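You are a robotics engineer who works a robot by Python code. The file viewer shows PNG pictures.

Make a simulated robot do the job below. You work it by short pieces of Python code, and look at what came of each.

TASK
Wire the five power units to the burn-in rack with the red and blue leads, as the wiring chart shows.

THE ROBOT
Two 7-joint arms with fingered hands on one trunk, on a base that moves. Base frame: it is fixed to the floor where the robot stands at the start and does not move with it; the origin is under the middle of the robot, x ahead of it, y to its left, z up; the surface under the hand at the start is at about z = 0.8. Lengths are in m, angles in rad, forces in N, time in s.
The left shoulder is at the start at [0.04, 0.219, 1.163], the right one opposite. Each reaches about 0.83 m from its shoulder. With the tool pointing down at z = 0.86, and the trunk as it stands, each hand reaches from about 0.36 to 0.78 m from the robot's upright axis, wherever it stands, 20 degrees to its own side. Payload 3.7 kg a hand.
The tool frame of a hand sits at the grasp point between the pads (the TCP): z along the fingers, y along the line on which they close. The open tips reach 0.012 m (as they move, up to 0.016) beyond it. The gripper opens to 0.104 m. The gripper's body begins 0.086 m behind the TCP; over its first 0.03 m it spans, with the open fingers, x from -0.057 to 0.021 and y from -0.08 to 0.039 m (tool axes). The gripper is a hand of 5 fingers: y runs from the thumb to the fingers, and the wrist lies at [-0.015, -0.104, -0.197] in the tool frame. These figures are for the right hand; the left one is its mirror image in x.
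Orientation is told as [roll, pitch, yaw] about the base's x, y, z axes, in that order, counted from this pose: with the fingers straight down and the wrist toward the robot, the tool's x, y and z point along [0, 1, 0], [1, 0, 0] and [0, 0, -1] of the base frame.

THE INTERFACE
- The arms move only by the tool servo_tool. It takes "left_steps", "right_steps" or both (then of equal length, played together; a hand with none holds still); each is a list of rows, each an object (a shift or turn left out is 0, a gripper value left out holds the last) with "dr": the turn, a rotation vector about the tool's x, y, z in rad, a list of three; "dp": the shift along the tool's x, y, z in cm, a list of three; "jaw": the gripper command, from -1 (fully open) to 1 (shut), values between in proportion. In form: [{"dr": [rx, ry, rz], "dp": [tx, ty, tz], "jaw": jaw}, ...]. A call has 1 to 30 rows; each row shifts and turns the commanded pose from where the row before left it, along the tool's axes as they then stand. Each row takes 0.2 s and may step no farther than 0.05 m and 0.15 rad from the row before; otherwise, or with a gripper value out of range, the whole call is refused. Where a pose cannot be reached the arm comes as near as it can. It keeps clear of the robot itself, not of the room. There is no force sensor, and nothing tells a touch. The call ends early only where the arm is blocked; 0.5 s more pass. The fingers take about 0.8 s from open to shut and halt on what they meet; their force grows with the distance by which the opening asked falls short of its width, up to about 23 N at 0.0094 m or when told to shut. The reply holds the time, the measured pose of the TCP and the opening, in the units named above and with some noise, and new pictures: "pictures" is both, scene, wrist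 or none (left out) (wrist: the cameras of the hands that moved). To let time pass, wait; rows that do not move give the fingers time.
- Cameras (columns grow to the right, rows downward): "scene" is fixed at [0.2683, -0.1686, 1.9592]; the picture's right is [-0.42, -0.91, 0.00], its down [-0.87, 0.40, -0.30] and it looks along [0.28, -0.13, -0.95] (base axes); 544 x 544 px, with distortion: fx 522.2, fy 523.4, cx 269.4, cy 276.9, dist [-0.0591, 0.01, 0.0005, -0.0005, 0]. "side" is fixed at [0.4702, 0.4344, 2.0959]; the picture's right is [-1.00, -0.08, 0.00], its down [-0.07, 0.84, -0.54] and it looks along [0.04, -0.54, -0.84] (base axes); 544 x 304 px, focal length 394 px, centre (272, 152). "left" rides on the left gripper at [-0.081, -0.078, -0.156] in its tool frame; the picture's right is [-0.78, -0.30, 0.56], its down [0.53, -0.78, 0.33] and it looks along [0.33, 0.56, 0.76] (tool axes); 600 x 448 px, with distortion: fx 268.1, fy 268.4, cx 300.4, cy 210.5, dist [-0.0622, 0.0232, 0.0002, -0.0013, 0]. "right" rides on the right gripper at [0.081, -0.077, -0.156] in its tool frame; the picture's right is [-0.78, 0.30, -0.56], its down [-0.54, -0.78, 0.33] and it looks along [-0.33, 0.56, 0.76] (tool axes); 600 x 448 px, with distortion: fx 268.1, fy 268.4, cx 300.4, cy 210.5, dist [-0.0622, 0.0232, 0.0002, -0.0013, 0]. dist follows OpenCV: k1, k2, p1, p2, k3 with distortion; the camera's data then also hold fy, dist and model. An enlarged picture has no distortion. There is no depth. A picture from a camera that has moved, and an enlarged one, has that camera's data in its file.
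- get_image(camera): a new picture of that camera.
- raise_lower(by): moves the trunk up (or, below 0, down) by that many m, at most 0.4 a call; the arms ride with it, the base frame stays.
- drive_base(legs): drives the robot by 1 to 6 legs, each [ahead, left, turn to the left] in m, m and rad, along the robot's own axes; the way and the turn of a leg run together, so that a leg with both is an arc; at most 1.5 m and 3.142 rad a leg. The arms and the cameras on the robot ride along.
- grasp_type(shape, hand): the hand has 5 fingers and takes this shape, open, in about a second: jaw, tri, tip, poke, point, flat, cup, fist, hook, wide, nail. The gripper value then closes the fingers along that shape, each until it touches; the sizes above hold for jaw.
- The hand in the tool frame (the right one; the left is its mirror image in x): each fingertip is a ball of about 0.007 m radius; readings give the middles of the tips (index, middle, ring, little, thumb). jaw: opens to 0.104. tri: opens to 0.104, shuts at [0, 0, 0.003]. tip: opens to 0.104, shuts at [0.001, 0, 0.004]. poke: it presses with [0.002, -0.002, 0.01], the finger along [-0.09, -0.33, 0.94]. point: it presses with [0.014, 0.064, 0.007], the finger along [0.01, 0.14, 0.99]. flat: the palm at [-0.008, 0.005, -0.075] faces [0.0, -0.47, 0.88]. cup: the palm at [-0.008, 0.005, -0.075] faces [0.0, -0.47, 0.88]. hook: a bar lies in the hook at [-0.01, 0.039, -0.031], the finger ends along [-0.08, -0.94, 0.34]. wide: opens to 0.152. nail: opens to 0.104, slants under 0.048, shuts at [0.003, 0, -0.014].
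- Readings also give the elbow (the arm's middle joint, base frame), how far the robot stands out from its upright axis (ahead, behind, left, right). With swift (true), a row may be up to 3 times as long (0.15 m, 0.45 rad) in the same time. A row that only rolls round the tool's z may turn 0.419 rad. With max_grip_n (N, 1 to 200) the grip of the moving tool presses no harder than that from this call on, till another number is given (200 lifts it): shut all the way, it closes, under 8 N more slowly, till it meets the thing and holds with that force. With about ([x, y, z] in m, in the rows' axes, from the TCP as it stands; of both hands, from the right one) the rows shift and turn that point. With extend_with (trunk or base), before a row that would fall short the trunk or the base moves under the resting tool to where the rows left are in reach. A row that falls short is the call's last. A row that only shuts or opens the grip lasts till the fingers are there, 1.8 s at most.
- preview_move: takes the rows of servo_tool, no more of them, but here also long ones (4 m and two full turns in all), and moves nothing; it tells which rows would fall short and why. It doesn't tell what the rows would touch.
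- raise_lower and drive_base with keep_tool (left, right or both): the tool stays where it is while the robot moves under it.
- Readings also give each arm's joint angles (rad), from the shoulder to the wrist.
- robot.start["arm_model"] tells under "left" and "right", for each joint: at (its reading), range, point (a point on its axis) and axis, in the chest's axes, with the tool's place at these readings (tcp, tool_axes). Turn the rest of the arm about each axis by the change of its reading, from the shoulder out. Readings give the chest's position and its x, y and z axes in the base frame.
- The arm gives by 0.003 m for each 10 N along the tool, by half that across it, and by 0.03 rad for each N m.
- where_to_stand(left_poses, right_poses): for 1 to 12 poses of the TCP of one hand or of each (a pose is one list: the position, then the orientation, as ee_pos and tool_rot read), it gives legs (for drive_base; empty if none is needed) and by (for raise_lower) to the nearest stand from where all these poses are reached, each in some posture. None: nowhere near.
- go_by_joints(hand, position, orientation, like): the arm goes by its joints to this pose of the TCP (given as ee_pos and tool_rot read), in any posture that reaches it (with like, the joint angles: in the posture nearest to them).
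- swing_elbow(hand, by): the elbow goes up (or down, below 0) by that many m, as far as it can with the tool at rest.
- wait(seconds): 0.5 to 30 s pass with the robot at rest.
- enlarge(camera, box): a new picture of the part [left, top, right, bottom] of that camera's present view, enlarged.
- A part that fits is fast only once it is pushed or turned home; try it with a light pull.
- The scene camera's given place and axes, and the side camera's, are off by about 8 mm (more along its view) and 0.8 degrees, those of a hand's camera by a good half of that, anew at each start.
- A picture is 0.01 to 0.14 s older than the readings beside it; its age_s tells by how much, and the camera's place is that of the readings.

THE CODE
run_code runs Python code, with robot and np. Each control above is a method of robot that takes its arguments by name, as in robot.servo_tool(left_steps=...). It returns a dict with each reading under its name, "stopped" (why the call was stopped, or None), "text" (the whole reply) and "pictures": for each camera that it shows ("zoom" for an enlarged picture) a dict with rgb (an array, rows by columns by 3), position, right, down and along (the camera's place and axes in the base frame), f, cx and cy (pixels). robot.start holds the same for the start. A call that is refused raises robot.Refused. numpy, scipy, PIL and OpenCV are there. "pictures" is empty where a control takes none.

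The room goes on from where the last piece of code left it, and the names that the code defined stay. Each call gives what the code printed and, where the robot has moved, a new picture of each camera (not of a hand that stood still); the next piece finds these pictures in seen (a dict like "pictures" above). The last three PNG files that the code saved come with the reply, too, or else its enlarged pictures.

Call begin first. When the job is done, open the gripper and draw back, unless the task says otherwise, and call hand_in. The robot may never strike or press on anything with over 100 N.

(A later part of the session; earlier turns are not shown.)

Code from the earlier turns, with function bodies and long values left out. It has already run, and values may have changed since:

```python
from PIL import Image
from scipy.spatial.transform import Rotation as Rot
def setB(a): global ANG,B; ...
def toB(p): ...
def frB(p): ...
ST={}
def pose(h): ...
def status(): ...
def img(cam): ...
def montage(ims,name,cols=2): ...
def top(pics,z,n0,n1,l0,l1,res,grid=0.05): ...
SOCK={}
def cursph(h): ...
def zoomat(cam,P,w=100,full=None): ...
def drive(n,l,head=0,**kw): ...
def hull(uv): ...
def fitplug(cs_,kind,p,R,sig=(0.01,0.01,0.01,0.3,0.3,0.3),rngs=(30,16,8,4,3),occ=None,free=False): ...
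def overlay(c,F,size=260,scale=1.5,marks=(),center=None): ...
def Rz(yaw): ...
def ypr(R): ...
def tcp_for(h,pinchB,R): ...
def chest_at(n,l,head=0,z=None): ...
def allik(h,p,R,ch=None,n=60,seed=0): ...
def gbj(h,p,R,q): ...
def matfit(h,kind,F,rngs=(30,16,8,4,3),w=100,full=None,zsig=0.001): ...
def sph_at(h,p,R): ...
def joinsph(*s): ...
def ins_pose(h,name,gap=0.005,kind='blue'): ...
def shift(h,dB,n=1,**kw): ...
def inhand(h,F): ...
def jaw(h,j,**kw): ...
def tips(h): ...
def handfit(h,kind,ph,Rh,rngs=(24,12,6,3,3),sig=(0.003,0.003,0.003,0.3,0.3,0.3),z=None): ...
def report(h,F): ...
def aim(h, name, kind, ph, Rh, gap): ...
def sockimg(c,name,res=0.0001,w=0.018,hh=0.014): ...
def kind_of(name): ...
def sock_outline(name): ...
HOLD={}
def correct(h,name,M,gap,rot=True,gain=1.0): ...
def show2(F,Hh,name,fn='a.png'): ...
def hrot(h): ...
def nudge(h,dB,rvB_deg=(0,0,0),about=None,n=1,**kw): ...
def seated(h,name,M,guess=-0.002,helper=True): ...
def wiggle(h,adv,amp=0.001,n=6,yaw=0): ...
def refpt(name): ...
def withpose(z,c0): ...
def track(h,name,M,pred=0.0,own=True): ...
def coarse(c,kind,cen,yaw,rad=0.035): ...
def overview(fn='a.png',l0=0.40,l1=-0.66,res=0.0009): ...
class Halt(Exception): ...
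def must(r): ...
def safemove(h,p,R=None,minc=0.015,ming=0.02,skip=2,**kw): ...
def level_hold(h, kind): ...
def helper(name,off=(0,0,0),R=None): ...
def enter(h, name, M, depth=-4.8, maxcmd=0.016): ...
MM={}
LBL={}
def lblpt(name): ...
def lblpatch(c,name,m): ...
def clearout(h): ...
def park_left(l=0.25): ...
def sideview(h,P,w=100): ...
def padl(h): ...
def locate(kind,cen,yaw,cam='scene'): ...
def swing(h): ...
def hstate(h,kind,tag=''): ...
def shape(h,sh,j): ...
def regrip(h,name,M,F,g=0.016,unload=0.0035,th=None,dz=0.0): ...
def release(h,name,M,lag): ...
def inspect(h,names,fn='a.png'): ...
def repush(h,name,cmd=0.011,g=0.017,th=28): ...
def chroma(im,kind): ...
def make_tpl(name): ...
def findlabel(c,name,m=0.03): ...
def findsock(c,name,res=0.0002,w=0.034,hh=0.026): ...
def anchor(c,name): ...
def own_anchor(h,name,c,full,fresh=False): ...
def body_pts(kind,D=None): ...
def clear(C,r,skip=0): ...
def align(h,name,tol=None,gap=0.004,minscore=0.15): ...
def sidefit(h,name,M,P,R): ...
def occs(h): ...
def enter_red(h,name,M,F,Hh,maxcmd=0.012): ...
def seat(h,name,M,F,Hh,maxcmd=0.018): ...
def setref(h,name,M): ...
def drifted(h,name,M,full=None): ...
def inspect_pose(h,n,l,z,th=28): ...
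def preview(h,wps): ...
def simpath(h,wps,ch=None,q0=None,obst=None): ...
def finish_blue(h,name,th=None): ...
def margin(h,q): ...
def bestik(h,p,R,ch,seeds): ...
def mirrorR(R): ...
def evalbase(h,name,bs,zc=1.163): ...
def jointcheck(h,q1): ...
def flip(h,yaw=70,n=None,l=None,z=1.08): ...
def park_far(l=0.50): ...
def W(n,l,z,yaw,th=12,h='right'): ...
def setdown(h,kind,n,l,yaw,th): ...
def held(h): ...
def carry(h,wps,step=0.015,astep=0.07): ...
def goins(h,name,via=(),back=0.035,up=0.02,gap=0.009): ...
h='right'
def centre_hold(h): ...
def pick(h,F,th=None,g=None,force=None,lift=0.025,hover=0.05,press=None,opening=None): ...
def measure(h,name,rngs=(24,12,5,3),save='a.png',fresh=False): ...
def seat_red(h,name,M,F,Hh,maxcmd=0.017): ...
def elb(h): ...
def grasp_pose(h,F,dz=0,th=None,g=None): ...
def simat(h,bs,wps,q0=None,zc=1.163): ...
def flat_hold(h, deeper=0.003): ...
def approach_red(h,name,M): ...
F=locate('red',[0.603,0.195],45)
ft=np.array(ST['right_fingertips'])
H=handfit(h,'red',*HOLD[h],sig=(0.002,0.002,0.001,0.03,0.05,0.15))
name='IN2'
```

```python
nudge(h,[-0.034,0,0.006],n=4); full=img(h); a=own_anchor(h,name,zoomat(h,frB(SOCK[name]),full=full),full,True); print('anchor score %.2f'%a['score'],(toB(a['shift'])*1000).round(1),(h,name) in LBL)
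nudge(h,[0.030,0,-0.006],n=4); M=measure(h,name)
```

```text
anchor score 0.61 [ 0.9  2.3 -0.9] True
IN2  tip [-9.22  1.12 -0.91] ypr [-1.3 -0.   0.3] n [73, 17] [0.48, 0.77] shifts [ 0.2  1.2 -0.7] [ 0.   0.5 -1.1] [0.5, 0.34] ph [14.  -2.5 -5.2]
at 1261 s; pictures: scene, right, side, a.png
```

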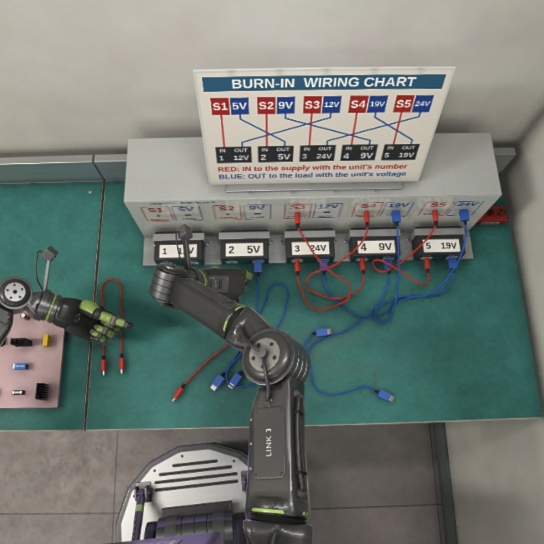

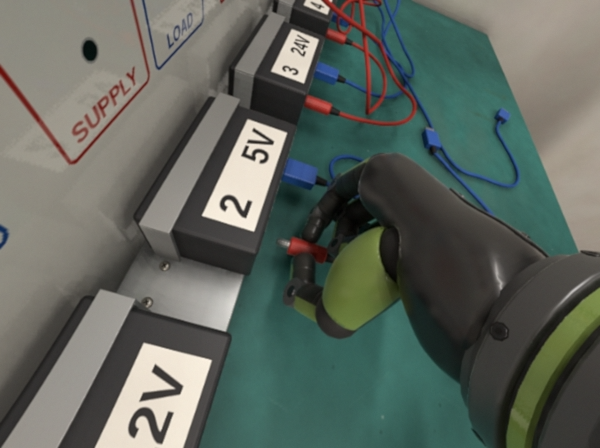

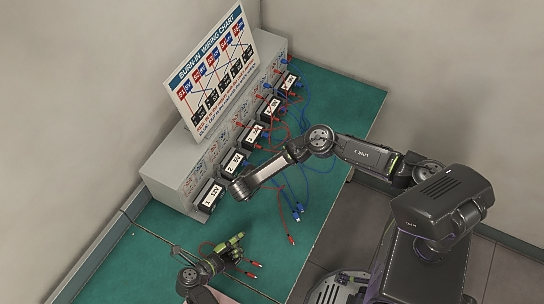

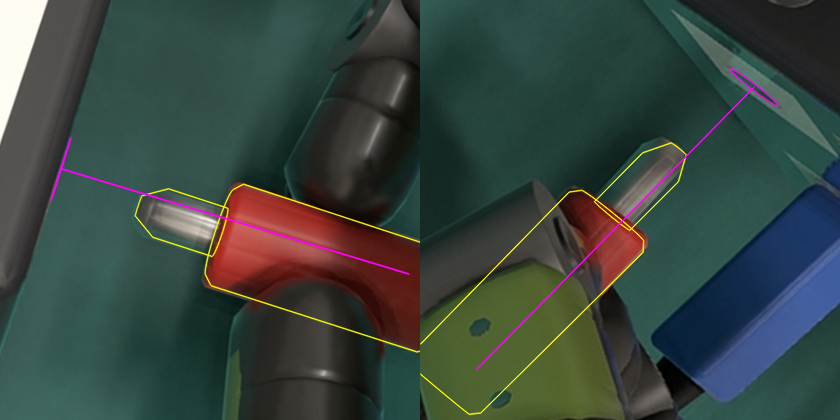

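```python
MM[name]=M; p,R=pose(h); HOLD[h]=(R.T@(M['p']-M['d0']-p),R.T@M['R'])
M=align(h,name)
```

```text
IN2  tip [-9.21  1.08 -1.01] ypr [-1.5  0.5  0.3] n [73, 17] [0.46, 0.77] shifts [ 0.2  1.2 -0.7] [ 0.   0.4 -1.1] [0.5, 0.34] ph [14.  -2.5 -5.1]
IN2  tip [-4.83  0.36  0.84] ypr [-1.4  0.5  0.3] n [78, 3] [0.6, 3.52] shifts [ 1.3  1.2 -0.5] [-0.   0.5 -1.2] [0.49, 0.29] ph [11.6 -1.7 -6.5]
Traceback (most recent call last):
  File "code187", line 2, in <module>
    M=align(h,name)
  File "code71", line 5, in align
    if min(c['score'] for c in M['cams'])<minscore or max(np.linalg.norm(c['shift']) for c in M['cams'])>0.006 or min(M['n'])<(20 if kind=='blue' else 7): raise Halt('doubtful measure')
                                                                                                                                                           ^^^^^^^^^^^^^^^^^^^^^^^^^^^^^^
Halt: doubtful measure
at 1262 s; pictures: scene, right, side, a.png
```

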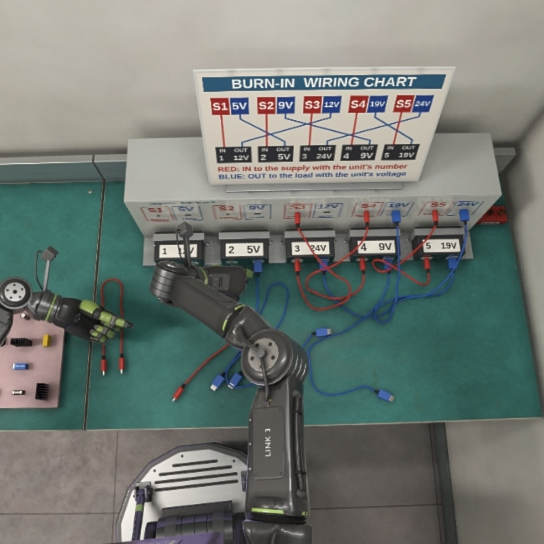

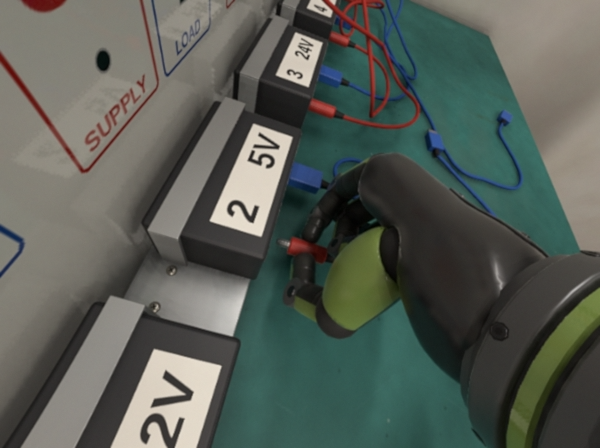

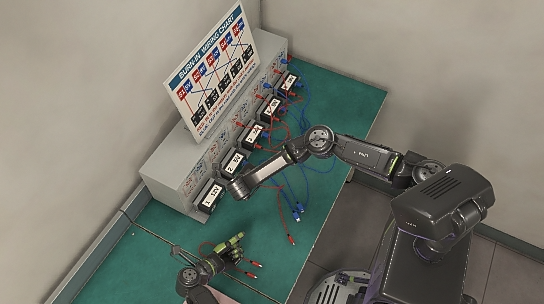

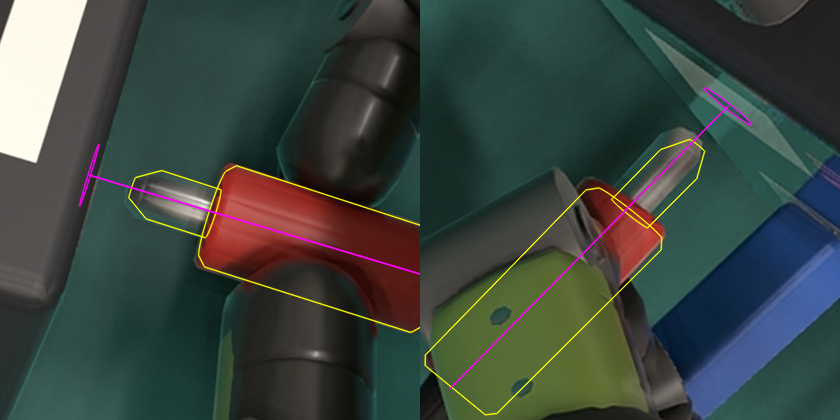

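```python
M=MM[name]; M['p']=M['p']+frB([0.0009,-0.0003,-0.0012]); p,R=pose(h); HOLD[h]=(R.T@(M['p']-M['d0']-p),R.T@M['R']); setref(h,name,M)
F,Hh=track(h,name,M); show2(F,Hh,name,'b.png')
nudge(h,[0,0,0.0007]); F,Hh=track(h,name,M)
ax=frB(SOCK[name]+np.array([[0,0,0],[-0.04,0,0]]))
Image.fromarray(overlay(F['cams'][0],F,200,3.0,marks=[sock_outline(name),ax],center=frB(SOCK[name]-[0.008,0,0]))).save('a.png')
```

```text
sh [-13.4   0.3  -0.1] pitch 2.3 [18] drift [-0. -0.  0.] | own yaw -1.5 pad-sh [-10.7  -0.1   5.3] [77] | tcp [687.6  24.  818.7] gap 0.0074
  sh [-13.4   0.3   0.7] pitch 2.1 [21] drift [-0.1 -0.   0.2] | own yaw -1.1 pad-sh [-12.3   1.1   5.2] [75] | tcp [687.2  24.2 819.1] gap 0.0074
at 1262 s; pictures: scene, side, b.png, a.png
```

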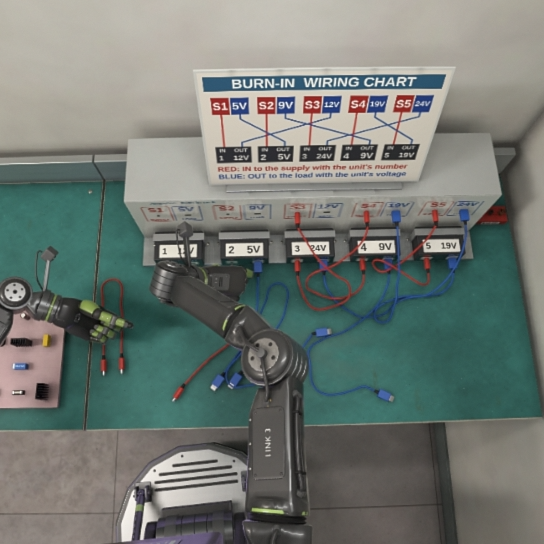

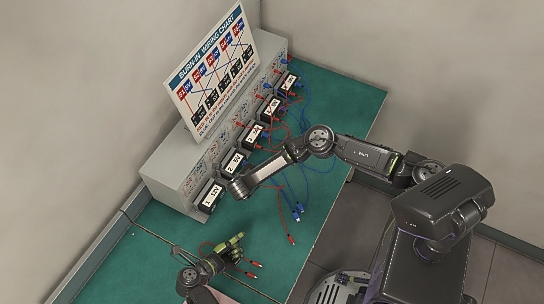

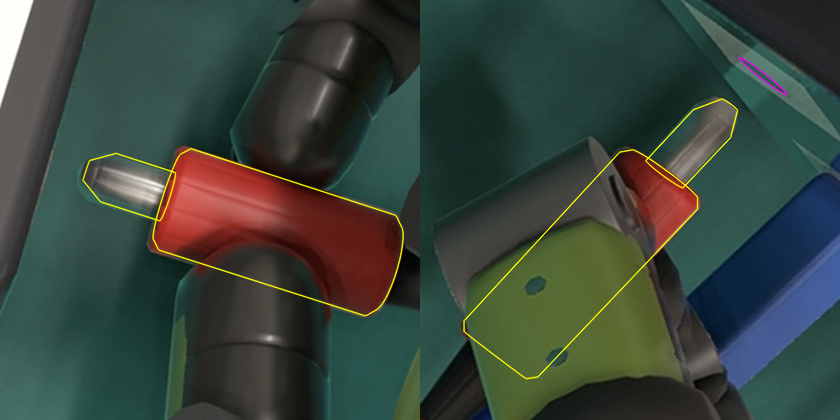

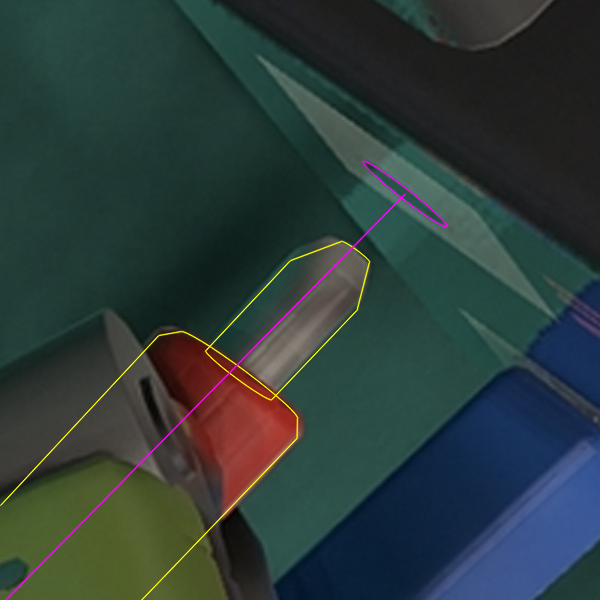

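```python
F,Hh=enter_red(h,name,M,F,Hh)
```

```text
sh [-8.3  0.3  0.9] pitch 1.8 [9] drift [-0.4  0.1  0.3] | own yaw -1.0 pad-sh [-11.5   0.7   5.4] [67] | tcp [692.9  24.9 819.3] gap 0.0074
  sh [-8.   0.3  0.7] pitch 2.0 [12] drift [-0.1 -0.   0.2] | own yaw -1.9 pad-sh [-11.6   0.7   5.5] [68] | tcp [693.   25.1 819.4] gap 0.0066
  sh [-7.2  0.3  0.8] pitch 2.1 [10] drift [-0.3  0.1  0.3] | own yaw -1.9 pad-sh [-10.9   0.8   5.1] [62] | tcp [694.1  23.8 818.9] gap 0.0063
  sh [-6.   0.2  1.1] pitch 2.2 [8] drift [-0.6  0.1  0.5] | own yaw -2.3 pad-sh [-10.6   2.3   5.3] [82] | tcp [695.7  25.9 820.9] gap 0.0059
  sh [-5.4  0.2  0.8] pitch 2.5 [13] drift [-0.7  0.1  0.6] | own yaw -2.5 pad-sh [-11.    0.4   5.4] [69] | tcp [695.5  24.7 819.8] gap 0.0059
  sh [-5.4  0.3  1.1] pitch 3.1 [7] drift [-0.8  0.2  0.7] | own yaw -2.3 pad-sh [-11.9  -0.3   5.7] [77] | tcp [697.   24.6 819.7] gap 0.0058
  sh [-4.7  0.3  0.8] pitch 3.0 [13] drift [-0.9  0.2  0.8] | own yaw -2.6 pad-sh [-10.7   2.1   5.1] [63] | tcp [697.8  25.8 818.8] gap 0.0057
at 1267 s; pictures: scene, right, side, a.png
```

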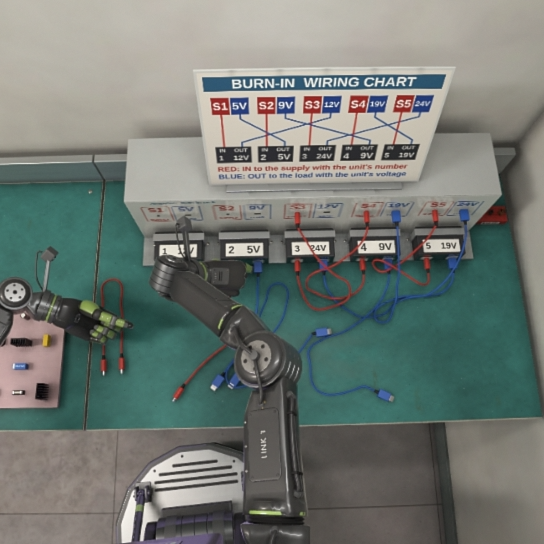

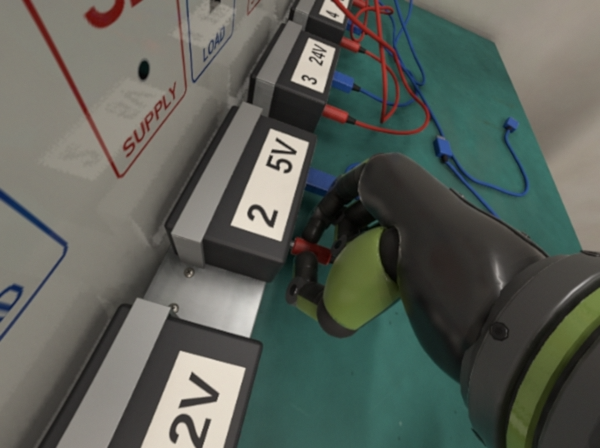

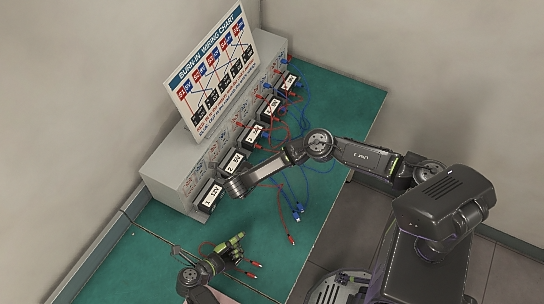

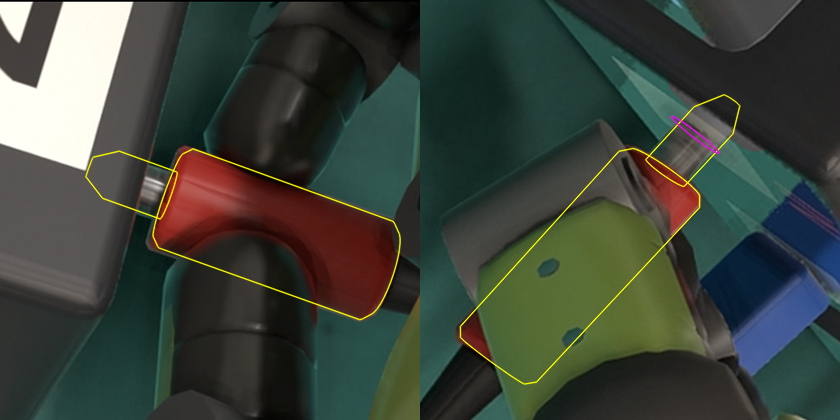

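```python
F,Hh=regrip(h,name,M,F,g=0.0165,unload=0.004,th=19,dz=0.0047+toB(M['d0'])[2]); print(tips(h))
F,Hh,lag=seat_red(h,name,M,F,Hh)
if F['sh'][0]<-1.2: raise Halt('not seated')
release(h,name,M,lag); F,_=track(h,name,M,own=False); clearout(h); inspect(h,[name,'OUT2'])
```

```text
sh [-4.7  0.2  0.6] pitch 1.8 [49] drift [-0.2  0.1  0.2] | own yaw -1.8 pad-sh [-16.2   1.3   1.7] [142] | tcp [691.6  24.8 815.9] gap 0.024
  sh [-4.9  0.2  1. ] pitch 2.3 [37] drift [-0.1 -0.   0.1] | own yaw 0.4 pad-sh [-14.   -1.5   1.6] [66] | tcp [693.8  22.9 817.5] gap 0.0045
gap 0.0045 idx [ 0.0044  0.0073 -0.014 ] th [ 0.0031 -0.0127 -0.0161]
  sh [-4.8  0.1  0.8] pitch 2.0 [37] drift [-0.7  0.2  0.5] | own yaw -0.0 pad-sh [-13.2  -2.5   1.9] [76] | tcp [694.3  23.1 817.3] gap 0.0042
  sh [-4.6  0.1  0.8] pitch 2.4 [33] drift [-0.8  0.2  0.7] | own yaw 1.2 pad-sh [-14.2  -0.2   1.5] [63] | tcp [694.9  24.  816.4] gap 0.0042
  sh [-2.1  0.   0.7] pitch 2.5 [39] drift [-0.8  0.2  0.7] | own yaw 0.9 pad-sh [-14.7  -0.5   1.5] [71] | tcp [696.7  22.9 815.8] gap 0.0042
  sh [ 1.2 -0.   0.3] pitch 1.5 [29] drift [-1.   0.2  0.9] | own yaw 0.1 pad-sh [-14.3  -1.    1.3] [58] | tcp [699.   23.5 816.3] gap 0.0042
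  sh [ 1.3 -0.   0.3] pitch 0.7 [27] drift [-1.4  0.4  1.1] | own yaw -0.1 pad-sh [-14.6  -0.4   1.2] [54] | tcp [699.5  23.6 816. ] gap 0.0042
cmd 0.013 lag 8.1 gap 0.0042 idx [ 0.0044  0.0073 -0.014 ] th [ 0.0013 -0.0126 -0.0157]
  sh [ 1.4 -0.   0.2] pitch 0.3 [30] drift [-0.5  0.2  0.4]  | tcp [696.3  25.1 820.9] gap 0.0249
camera at [0.6812 0.1021 1.0838]
at 1279 s; pictures: scene, right, side, b.png, a.png
```

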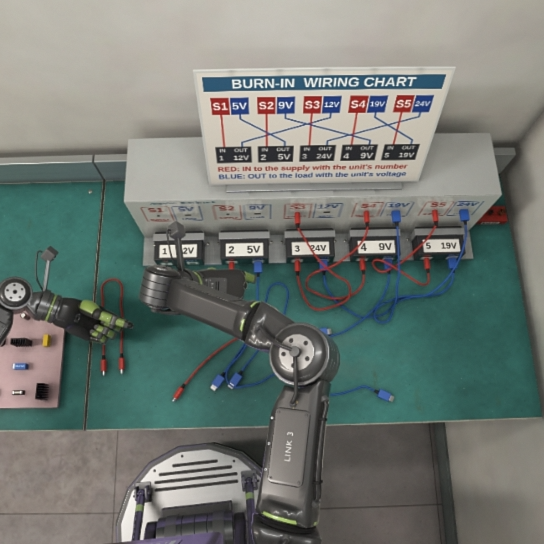

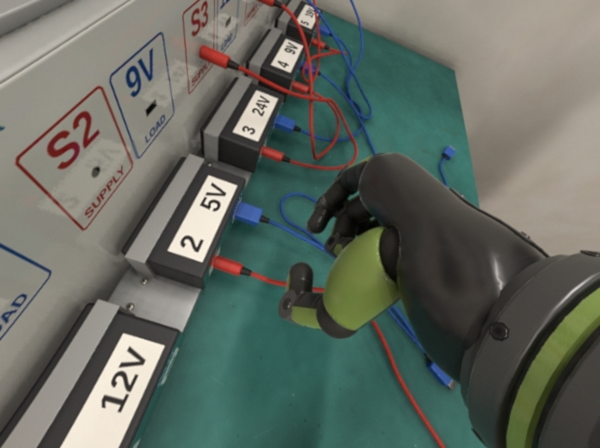

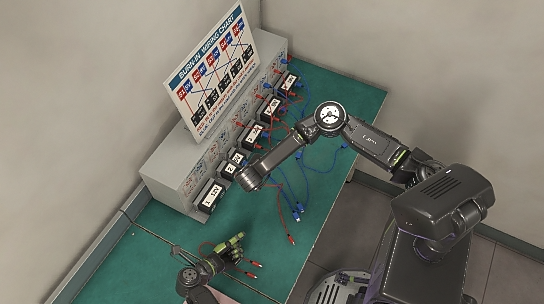

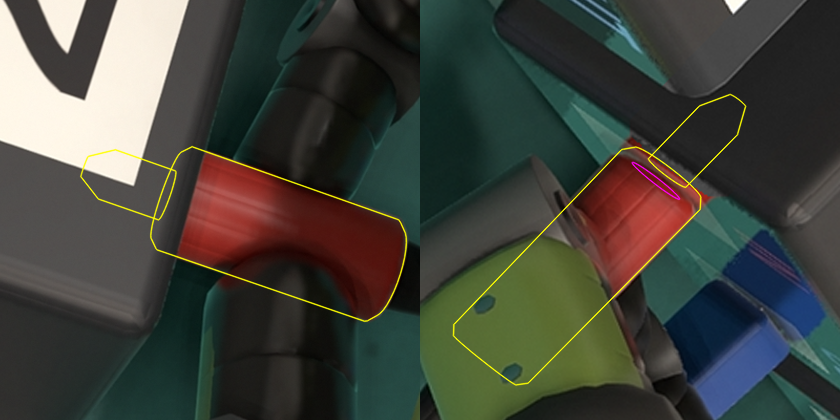

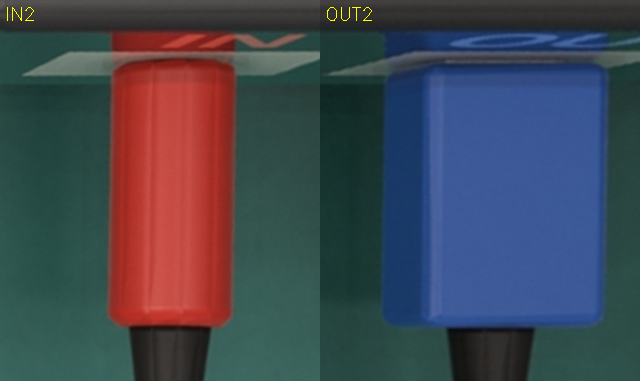

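```python
must(nudge('left',[-0.02,0.05,0.10],n=4)); park_far(0.62)
safemove(h,*W(0.56,-0.12,0.98,-10,14),skip=0); shape(h,'tip',0.66)
F=locate('red',[0.423,0.145],145)
REV=180
wps=[grasp_pose(h,F,0.08,12),grasp_pose(h,F,0,12),W(0.42,0.08,0.86,5,12),W(0.43,-0.08,0.865,50,12),W(0.475,-0.225,0.81,75,12)]
REV=0
print(preview(h,wps)); simpath(h,wps)
ST['right_shape']='nail'
for bs in[(0.12,0.12,0),(0.11,0.11,4),(0.1,0.13,3)]:
    print(bs,round(np.hypot(0.39-bs[0],0.326-bs[1]),3),evalbase(h,'S2',bs)); simat(h,bs,[W(0.475,-0.225,0.86,-110,20),W(0.475,-0.225,0.806,-110,20),W(0.53,-0.2,0.9,-50,20),W(0.66,-0.02,0.95,0,20),W(0.772,0.027,0.93,-3,20)],[1.5,0.5,-1.95,1.0,-1.0,1.8,1.2])
ST['right_shape']='tip'
```

```text
located [0.4113 0.151  0.8058] [146.2  -0.   -0. ] [58] [0.23]
right hand would fall short: row 8 (row 8: joint 4 at its end (1 is at the shoulder); short by 0.034 m and 0.175 rad; another posture of the arm reaches the last pose; with extend_with the robot looks for a place from which the rows are in reach)
    [0.42 0.14 0.89] (0.1079, 'table') 0.26 0.0 [ 1.56  0.05 -1.83  1.62 -1.33  1.93  0.76]
    [0.42 0.14 0.81] (0.0279, 'table') 0.27 0.0 [ 1.42  0.01 -1.94  1.51 -1.46  1.82  0.71]
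    [0.42 0.08 0.86] (0.0366, 'table') 0.27 0.0 [ 1.63  0.22 -2.03  2.07 -1.72  1.82  0.37]
    [ 0.43 -0.08  0.87] (0.0808, 'table') 0.29 0.0185 [ 1.71  1.15 -2.28  2.46 -2.62  1.45 -0.74]
    [ 0.47 -0.23  0.81] (0.0301, 'table') 0.48 0.0099 [ 1.63  1.66 -2.23  2.04 -2.54  0.55 -1.77]
(0.12, 0.12, 0) 0.34 (0.29, 0.46)
    [ 0.47 -0.23  0.85] (0.0604, 'table') err 0.0 margin 0.27 [ 1.57  0.87 -2.03  1.52 -1.18  1.74  1.06] elb [ 0.38 -0.33  1.16]
    [ 0.47 -0.23  0.79] (0.0064, 'table') err 0.0 margin 0.37 [ 1.46  0.81 -2.05  1.42 -1.21  1.64  1.  ] elb [ 0.39 -0.32  1.13]
    [ 0.53 -0.2   0.89] (0.0158, 'table') err 0.0 margin 0.17 [ 1.72  0.71 -2.11  1.8  -1.6   1.84  0.48] elb [ 0.41 -0.29  1.19]
    [ 0.66 -0.02  0.94] (0.105, 'table') err 0.0 margin 0.29 [ 1.79  0.27 -2.03  1.57 -1.83  1.71 -0.18] elb [ 0.47 -0.16  1.22]
    [0.77 0.03 0.92] (-0.0006, 'rack') err 0.0001 margin 0.28 [ 1.6  -0.12 -2.04  0.67 -1.84  1.6  -0.59] elb [ 0.47 -0.04  1.16]
(0.11, 0.11, 4) 0.354 (0.31, 0.48)
    [ 0.47 -0.23  0.85] (0.0604, 'table') err 0.0 margin 0.28 [ 1.57  0.94 -2.03  1.55 -1.17  1.73  1.08] elb [ 0.38 -0.33  1.16]
    [ 0.47 -0.23  0.79] (0.0064, 'table') err 0.0 margin 0.38 [ 1.46  0.88 -2.05  1.46 -1.2   1.62  1.03] elb [ 0.39 -0.32  1.13]
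    [ 0.53 -0.2   0.89] (0.0158, 'table') err 0.0 margin 0.16 [ 1.72  0.78 -2.11  1.82 -1.59  1.85  0.5 ] elb [ 0.42 -0.3   1.19]
    [ 0.66 -0.02  0.94] (0.105, 'table') err 0.0 margin 0.28 [ 1.79  0.32 -2.04  1.58 -1.83  1.73 -0.16] elb [ 0.47 -0.17  1.22]
    [0.77 0.03 0.92] (-0.0006, 'rack') err 0.0001 margin 0.33 [ 1.6  -0.05 -2.04  0.69 -1.84  1.61 -0.57] elb [ 0.48 -0.05  1.17]
(0.1, 0.13, 3) 0.35 (0.28, 0.48)
    [ 0.47 -0.23  0.85] (0.0604, 'table') err 0.0 margin 0.25 [ 1.57  0.92 -2.03  1.47 -1.18  1.75  1.  ] elb [ 0.37 -0.31  1.16]
    [ 0.47 -0.23  0.79] (0.0064, 'table') err 0.0 margin 0.35 [ 1.45  0.86 -2.05  1.37 -1.21  1.65  0.95] elb [ 0.38 -0.3   1.13]
    [ 0.53 -0.2   0.89] (0.0158, 'table') err 0.0 margin 0.17 [ 1.73  0.78 -2.12  1.76 -1.62  1.84  0.42] elb [ 0.4  -0.28  1.19]
    [ 0.66 -0.02  0.94] (0.105, 'table') err 0.0 margin 0.31 [ 1.79  0.34 -2.05  1.55 -1.85  1.7  -0.22] elb [ 0.46 -0.16  1.22]
    [0.77 0.03 0.92] (-0.0006, 'rack') err 0.0002 margin 0.3 [ 1.59 -0.06 -2.04  0.63 -1.85  1.58 -0.63] elb [ 0.47 -0.03  1.16]
at 1288 s; pictures: scene, right, left, side, 3332_zoom.png
```

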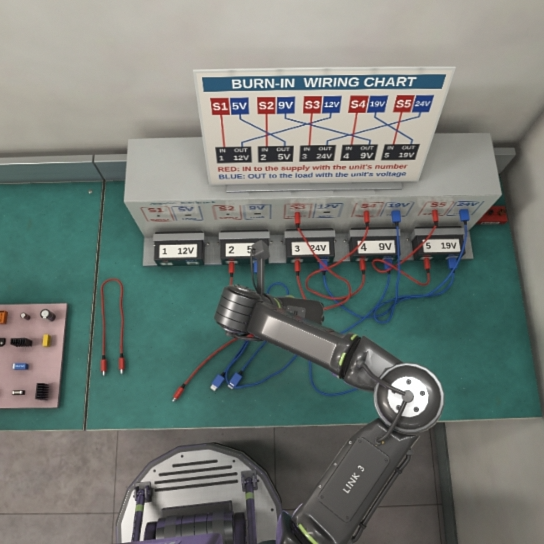

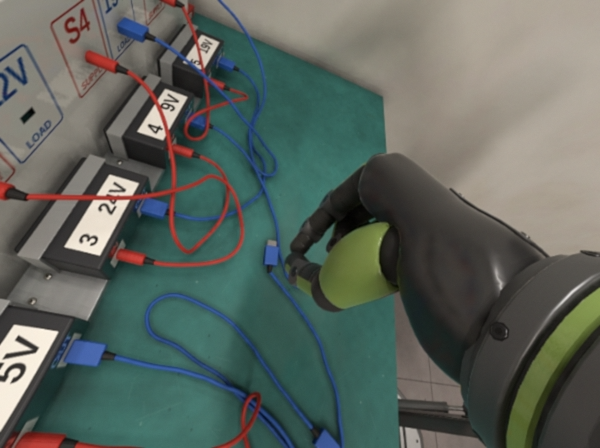

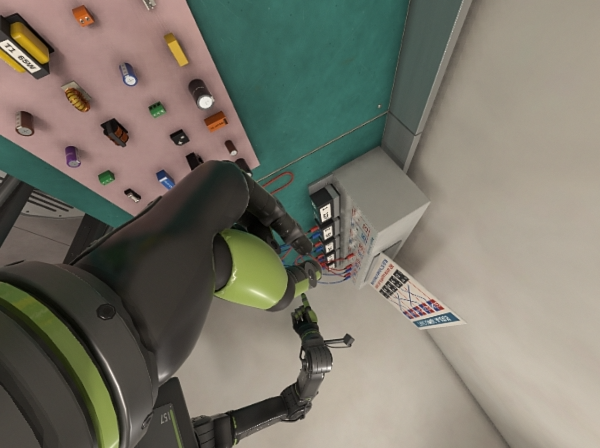

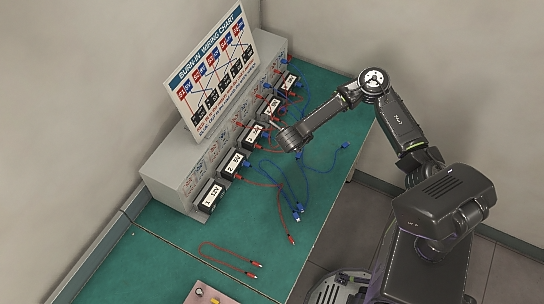

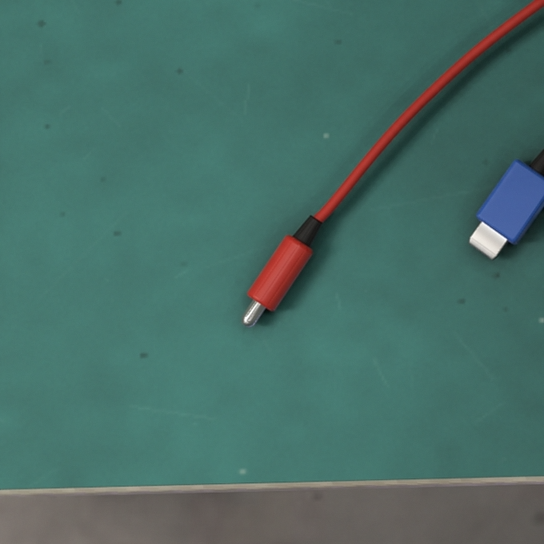

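```python
drive(-0.04,0.10,5)
REV=180
try:
    wps=[W(0.42,0.08,0.86,5,12),W(0.43,-0.08,0.865,45,12),W(0.46,-0.19,0.84,65,12)]
    t=preview(h,[grasp_pose(h,F,0.08,12),grasp_pose(h,F,0,12)]+wps+[W(0.475,-0.225,0.81,75,12)]); print(t)
    if not t.startswith('every'): raise Halt('reach')
    safemove(h,*grasp_pose(h,F,0.08,12),skip=0)
    H=pick(h,F,th=12,force=4,opening=0.66,lift=0.016); print(tips(h))
finally: REV=0
```

```text
every row is in reach
mat fit [0.413  0.1495 0.8072] [146.4   0.4   0. ] [115] [0.23]
mat fit [0.4116 0.1495 0.8075] [146.3   0.2  -0. ] [123] [0.21]
pad-shoulder in plug axes [-11.3   0.1   2.6] pad z 0.81
plug [0.4137 0.1504 0.8182] ypr [142.5  -0.2   0.2] n [70] [0.25] idx in plug [-12.3  10.7   0.7] thumb [ -9.9 -10.1   1. ] gap 0.0027
gap 0.0027 idx [0.0007 0.0092 0.0052] th [-0.0002 -0.0117  0.0046]
at 1299 s; pictures: scene, right, left, side, a.png
```

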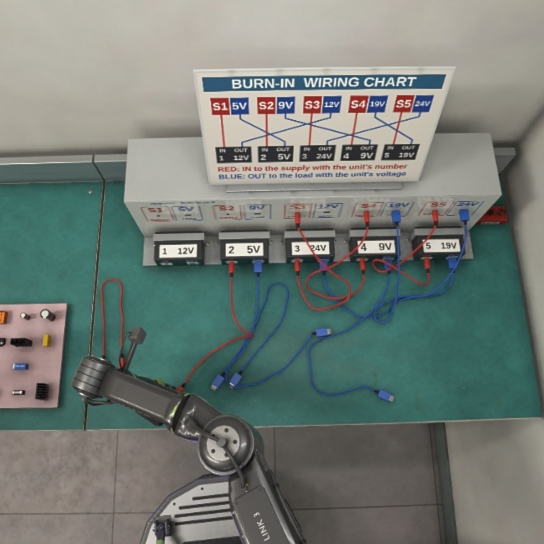

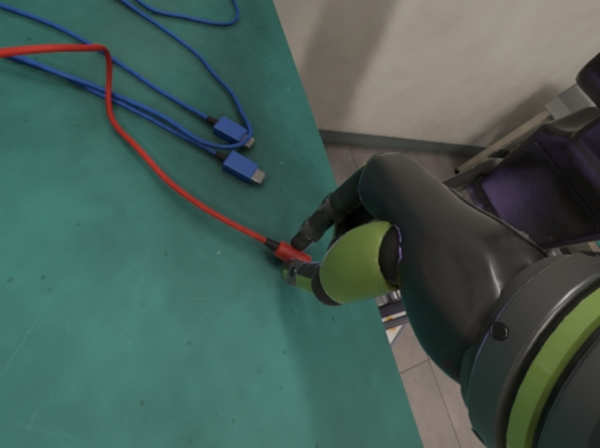

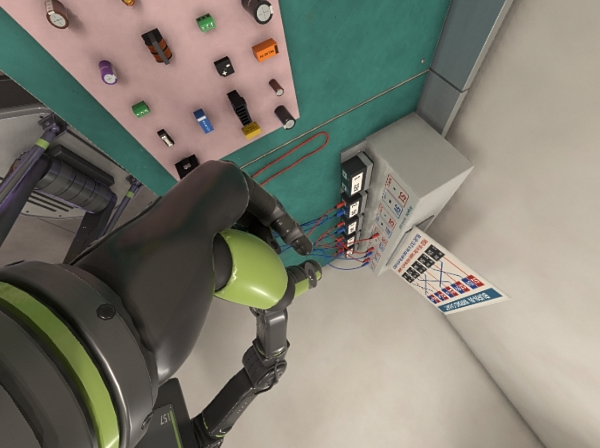

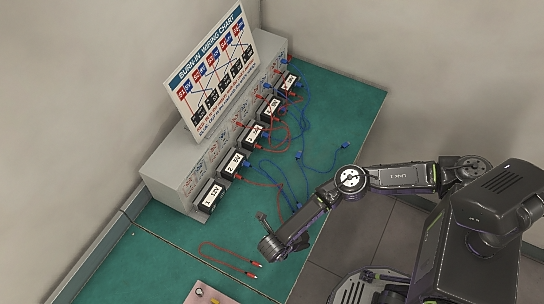

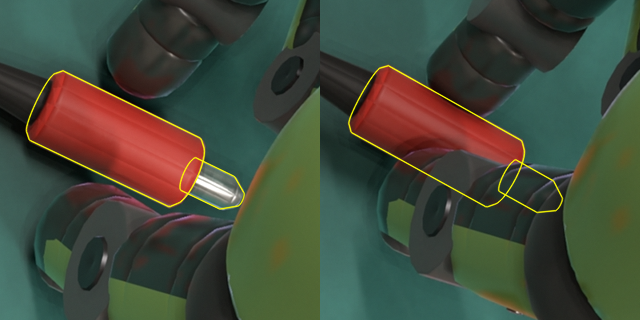

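```python
carry(h,[W(0.40,0.08,0.84,0,12),W(0.40,-0.02,0.845,25,12),W(0.42,-0.12,0.835,52,12),W(0.455,-0.2,0.826,68,12)],step=0.012,astep=0.06)
setdown(h,'red',0.475,-0.235,75,12); print(elb(h))
safemove(h,*W(0.46,-0.30,0.96,0,14),skip=0)
z=zoomat(h,frB([0.48,-0.2,0.805]),w=260); Image.fromarray(top([z],0.806,0.38,0.60,-0.08,-0.32,0.0003,0.05)).save('b.png')
```

```text
[ 0.129 -0.418  1.164]
at 1316 s; pictures: scene, right, side, b.png
```

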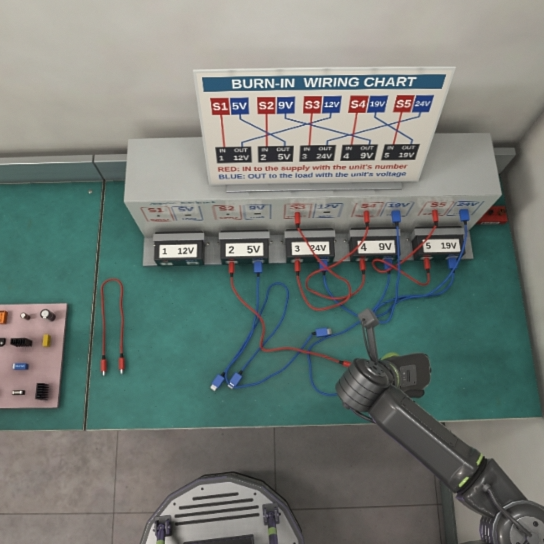

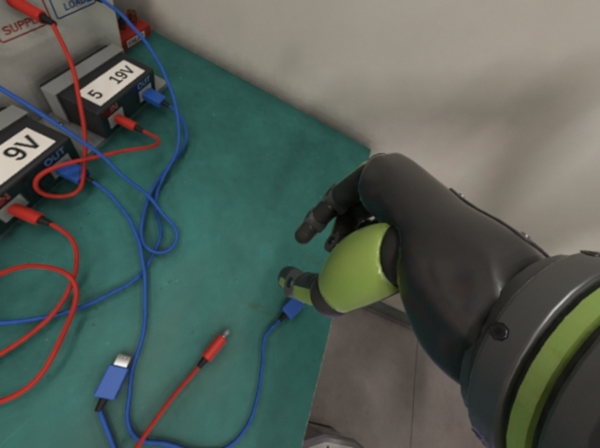

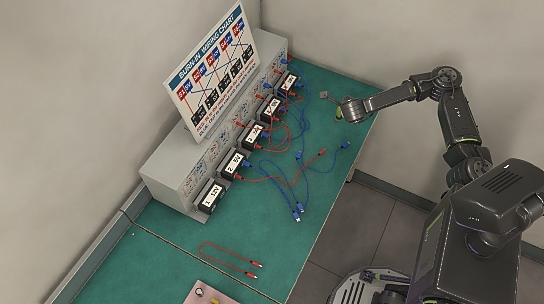

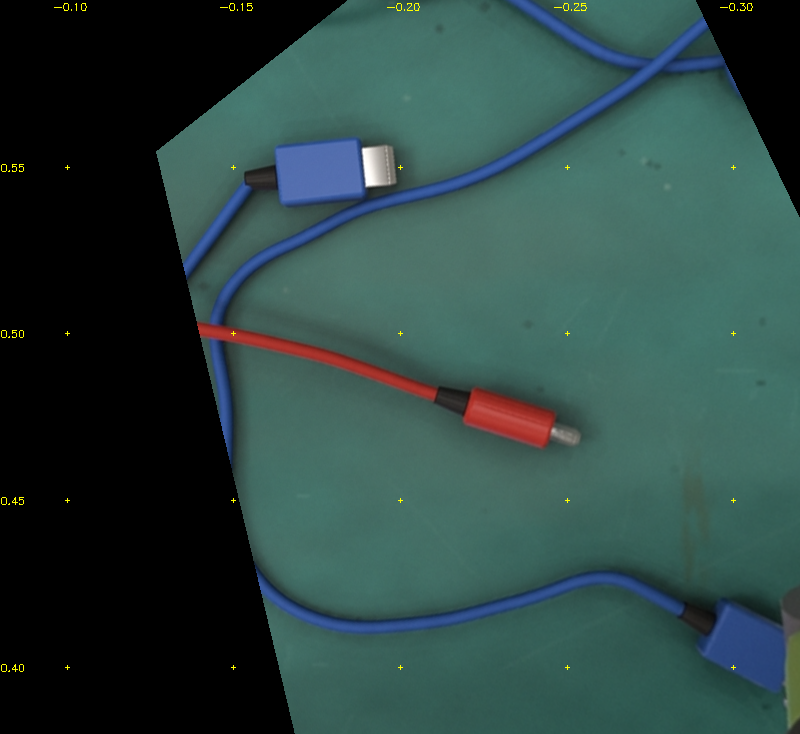

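```python
F=locate('red',[0.474,-0.233],-107,'right')
safemove(h,*W(0.42,-0.25,1.0,-50,20),skip=0); shape(h,'nail',0.62); TH=20
drive(0.11,0.11,4); status()
safemove(h,*grasp_pose(h,F,0.09,20,0.0142),skip=0)
H=pick(h,F,th=20,force=5,press=0.0018,g=0.0142,opening=0.62); print(tips(h))
ft=np.array(ST['right_fingertips']); print(np.linalg.norm(ft[0]-ft[4]))
```

```text
located [ 0.4711 -0.2449  0.8057] [-107.3   -0.3    0. ] [93] [0.31]
left B [0.6601 0.5602 1.0797] z [ 0.39 -0.9   0.18] x [-0.9  -0.41 -0.12] gap 0.0075 tip elb [0.289 0.608 1.127] q [ 1.32  1.05 -1.08  0.75  2.39 -1.54  1.55]
right B [ 0.5615 -0.2452  1.0037] z [ 0.22 -0.27 -0.94] x [ 0.59 -0.73  0.35] gap 0.0191 nail elb [ 0.384 -0.316  1.254] q [ 2.06  0.84 -2.16  1.75 -1.48  2.01  0.26]
base B [0.1092 0.11  ] head 4.0 chest z 1.1588 t 1323.4
mat fit [ 0.4703 -0.2452  0.8066] [-107.2   -0.3   -0. ] [110] [0.13]
mat fit [ 0.4695 -0.2455  0.805 ] [-107.3   -0.3    0. ] [121] [0.29]
pad-shoulder in plug axes [-14.3  -1.7   1.9] pad z 0.8071
plug [ 0.4701 -0.2469  0.8291] ypr [-104.4   -1.    -0.1] n [84] [0.38] idx in plug [-14.2 -11.6   3.2] thumb [-15.   10.9   4.7] gap 0.0082
gap 0.0082 idx [ 0.0038  0.0096 -0.014 ] th [ 0.0023 -0.0129 -0.0159]
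0.022629847546989792
at 1332 s; pictures: scene, right, left, side, a.png
```

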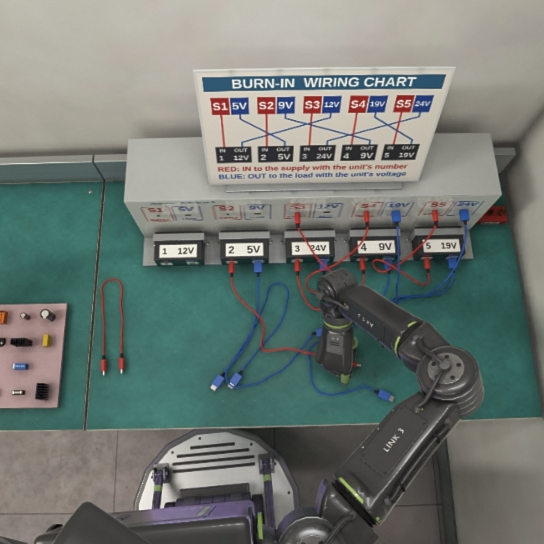

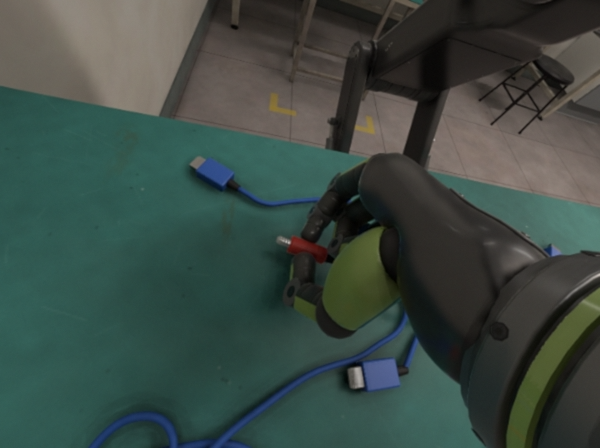

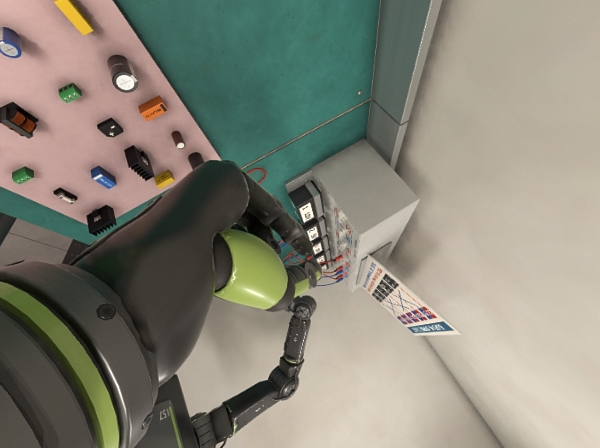

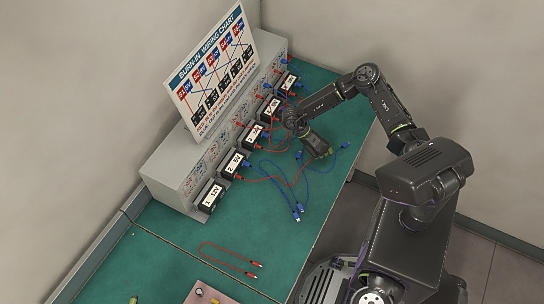

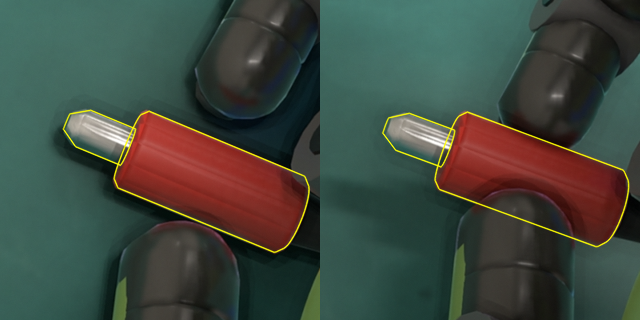

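```python
name='S2'
carry(h,[W(0.48,-0.235,0.87,-65,20),W(0.53,-0.18,0.92,-20,20),W(0.64,-0.06,0.955,0,20)],step=0.015,astep=0.06)
H=handfit(h,'red',*HOLD[h],sig=(0.002,0.002,0.001,0.03,0.05,0.15)); HOLD[h]=inhand(h,H); report(h,H); flat_hold(h)
goins(h,name,up=0.005,gap=0.018)
helper(name,off=[-0.025,0,0])
M=align(h,name,gap=0.016)
```

```text
plug [ 0.6537 -0.0601  0.9508] ypr [-0.3 -4.9 -0.7] n [61] [0.42] idx in plug [-11.9  -9.5   2.6] thumb [-14.   13.    4.2] gap 0.0081
anchor score 0.40 [-0.4  1.2 -0.7]
plug [0.7235 0.0279 0.934 ] ypr [ 0.1 -0.8  0.3] n [47] [1.12] idx in plug [-12.9  -8.6   4.3] thumb [-15.2  13.6   4.9] gap 0.0081
Traceback (most recent call last):
  File "code195", line 4, in <module>
    goins(h,name,up=0.005,gap=0.018)
    ~~~~~^^^^^^^^^^^^^^^^^^^^^^^^^^^
  File "code95", line 29, in goins
    if H['n'][0]<45 or H['med'][0]>1.0: report(h,H); Image.fromarray(overlay(H['cams'][0],H,440,1.0)).save('a.png'); raise Halt('moved in grip')
                                                                                                                     ^^^^^^^^^^^^^^^^^^^^^^^^^^^
Halt: moved in grip
at 1344 s; pictures: scene, right, side, a.png
```

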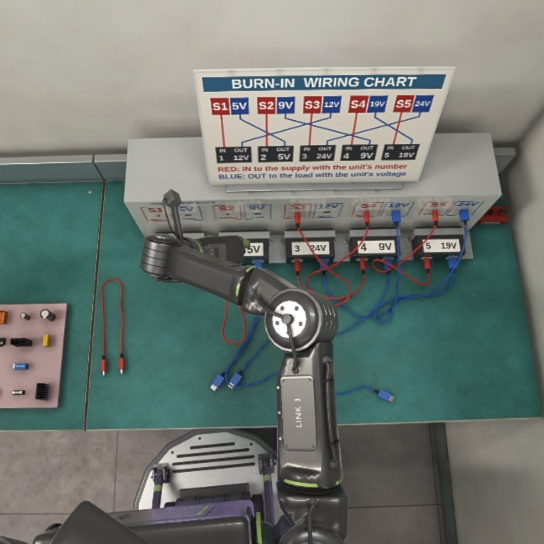

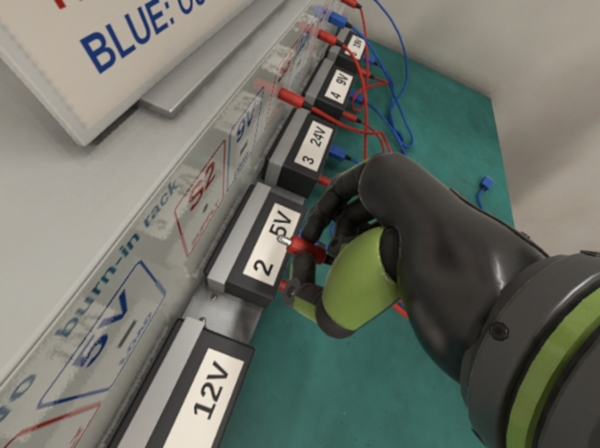

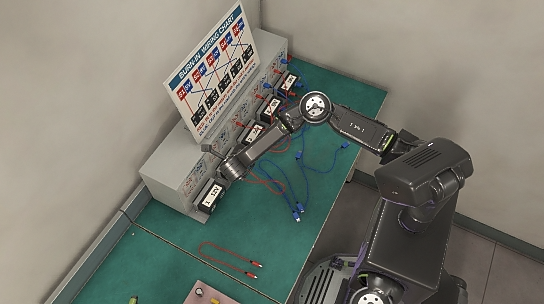

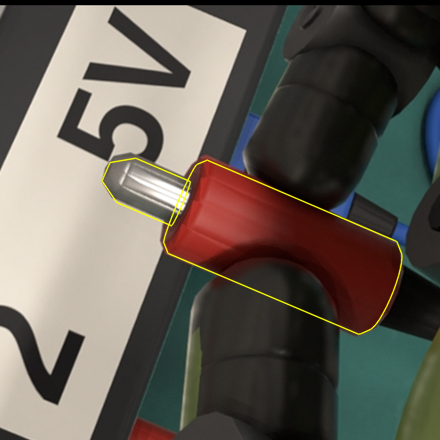

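```python
helper(name,off=[-0.025,0,0])
p,R=pose(h); ph,Rh=HOLD[h]; P=p+R@ph
cs_=[zoomat(h,P-frB([0.008,0,0])),zoomat('left',P-frB([0.008,0,0]))]
best=None
for pt in(0,-8,-16):
  for dz in(0,0.003):
    R0=B@Rot.from_euler('ZYX',np.radians([0,pt,0])).as_matrix()
    G_=fitplug(cs_,'red',P+frB([0,0,dz]),R0,sig=(0.004,0.004,0.004,0.1,0.15,0.2),rngs=(24,12,6,3),occ=occs(h)); print(pt,dz,toB(G_['p']).round(4),ypr(G_['R']),G_['n'],G_['med'])
    sc=sum(n/(0.5+m) for n,m in zip(G_['n'],G_['med']) if n)
    if best is None or sc>best[0]: best=(sc,G_)
G_=best[1]; montage([overlay(c,G_,sz,420/sz) for c,sz in zip(cs_,(400,250))],'a.png')
```

```text
0 0 [0.7241 0.0291 0.9367] [ 1.  -4.4 -0. ] [103, 24] [0.86, 0.78]
0 0.003 [0.7239 0.0296 0.9367] [ 8.3 -5.9 -0.4] [31, 20] [1.09, 0.64]
-8 0 [0.7241 0.0291 0.9367] [ 1.1 -4.6 -0.1] [100, 23] [0.89, 0.78]
-8 0.003 [0.7241 0.0291 0.9367] [ 1.1 -4.6 -0.1] [101, 23] [0.89, 0.78]
-16 0 [0.724  0.0291 0.9367] [ 1.2 -4.8 -0.2] [104, 22] [0.9, 0.84]
-16 0.003 [0.724  0.0291 0.9367] [ 1.2 -4.8 -0.2] [100, 21] [0.88, 0.84]
at 1347 s; pictures: scene, left, side, a.png
```

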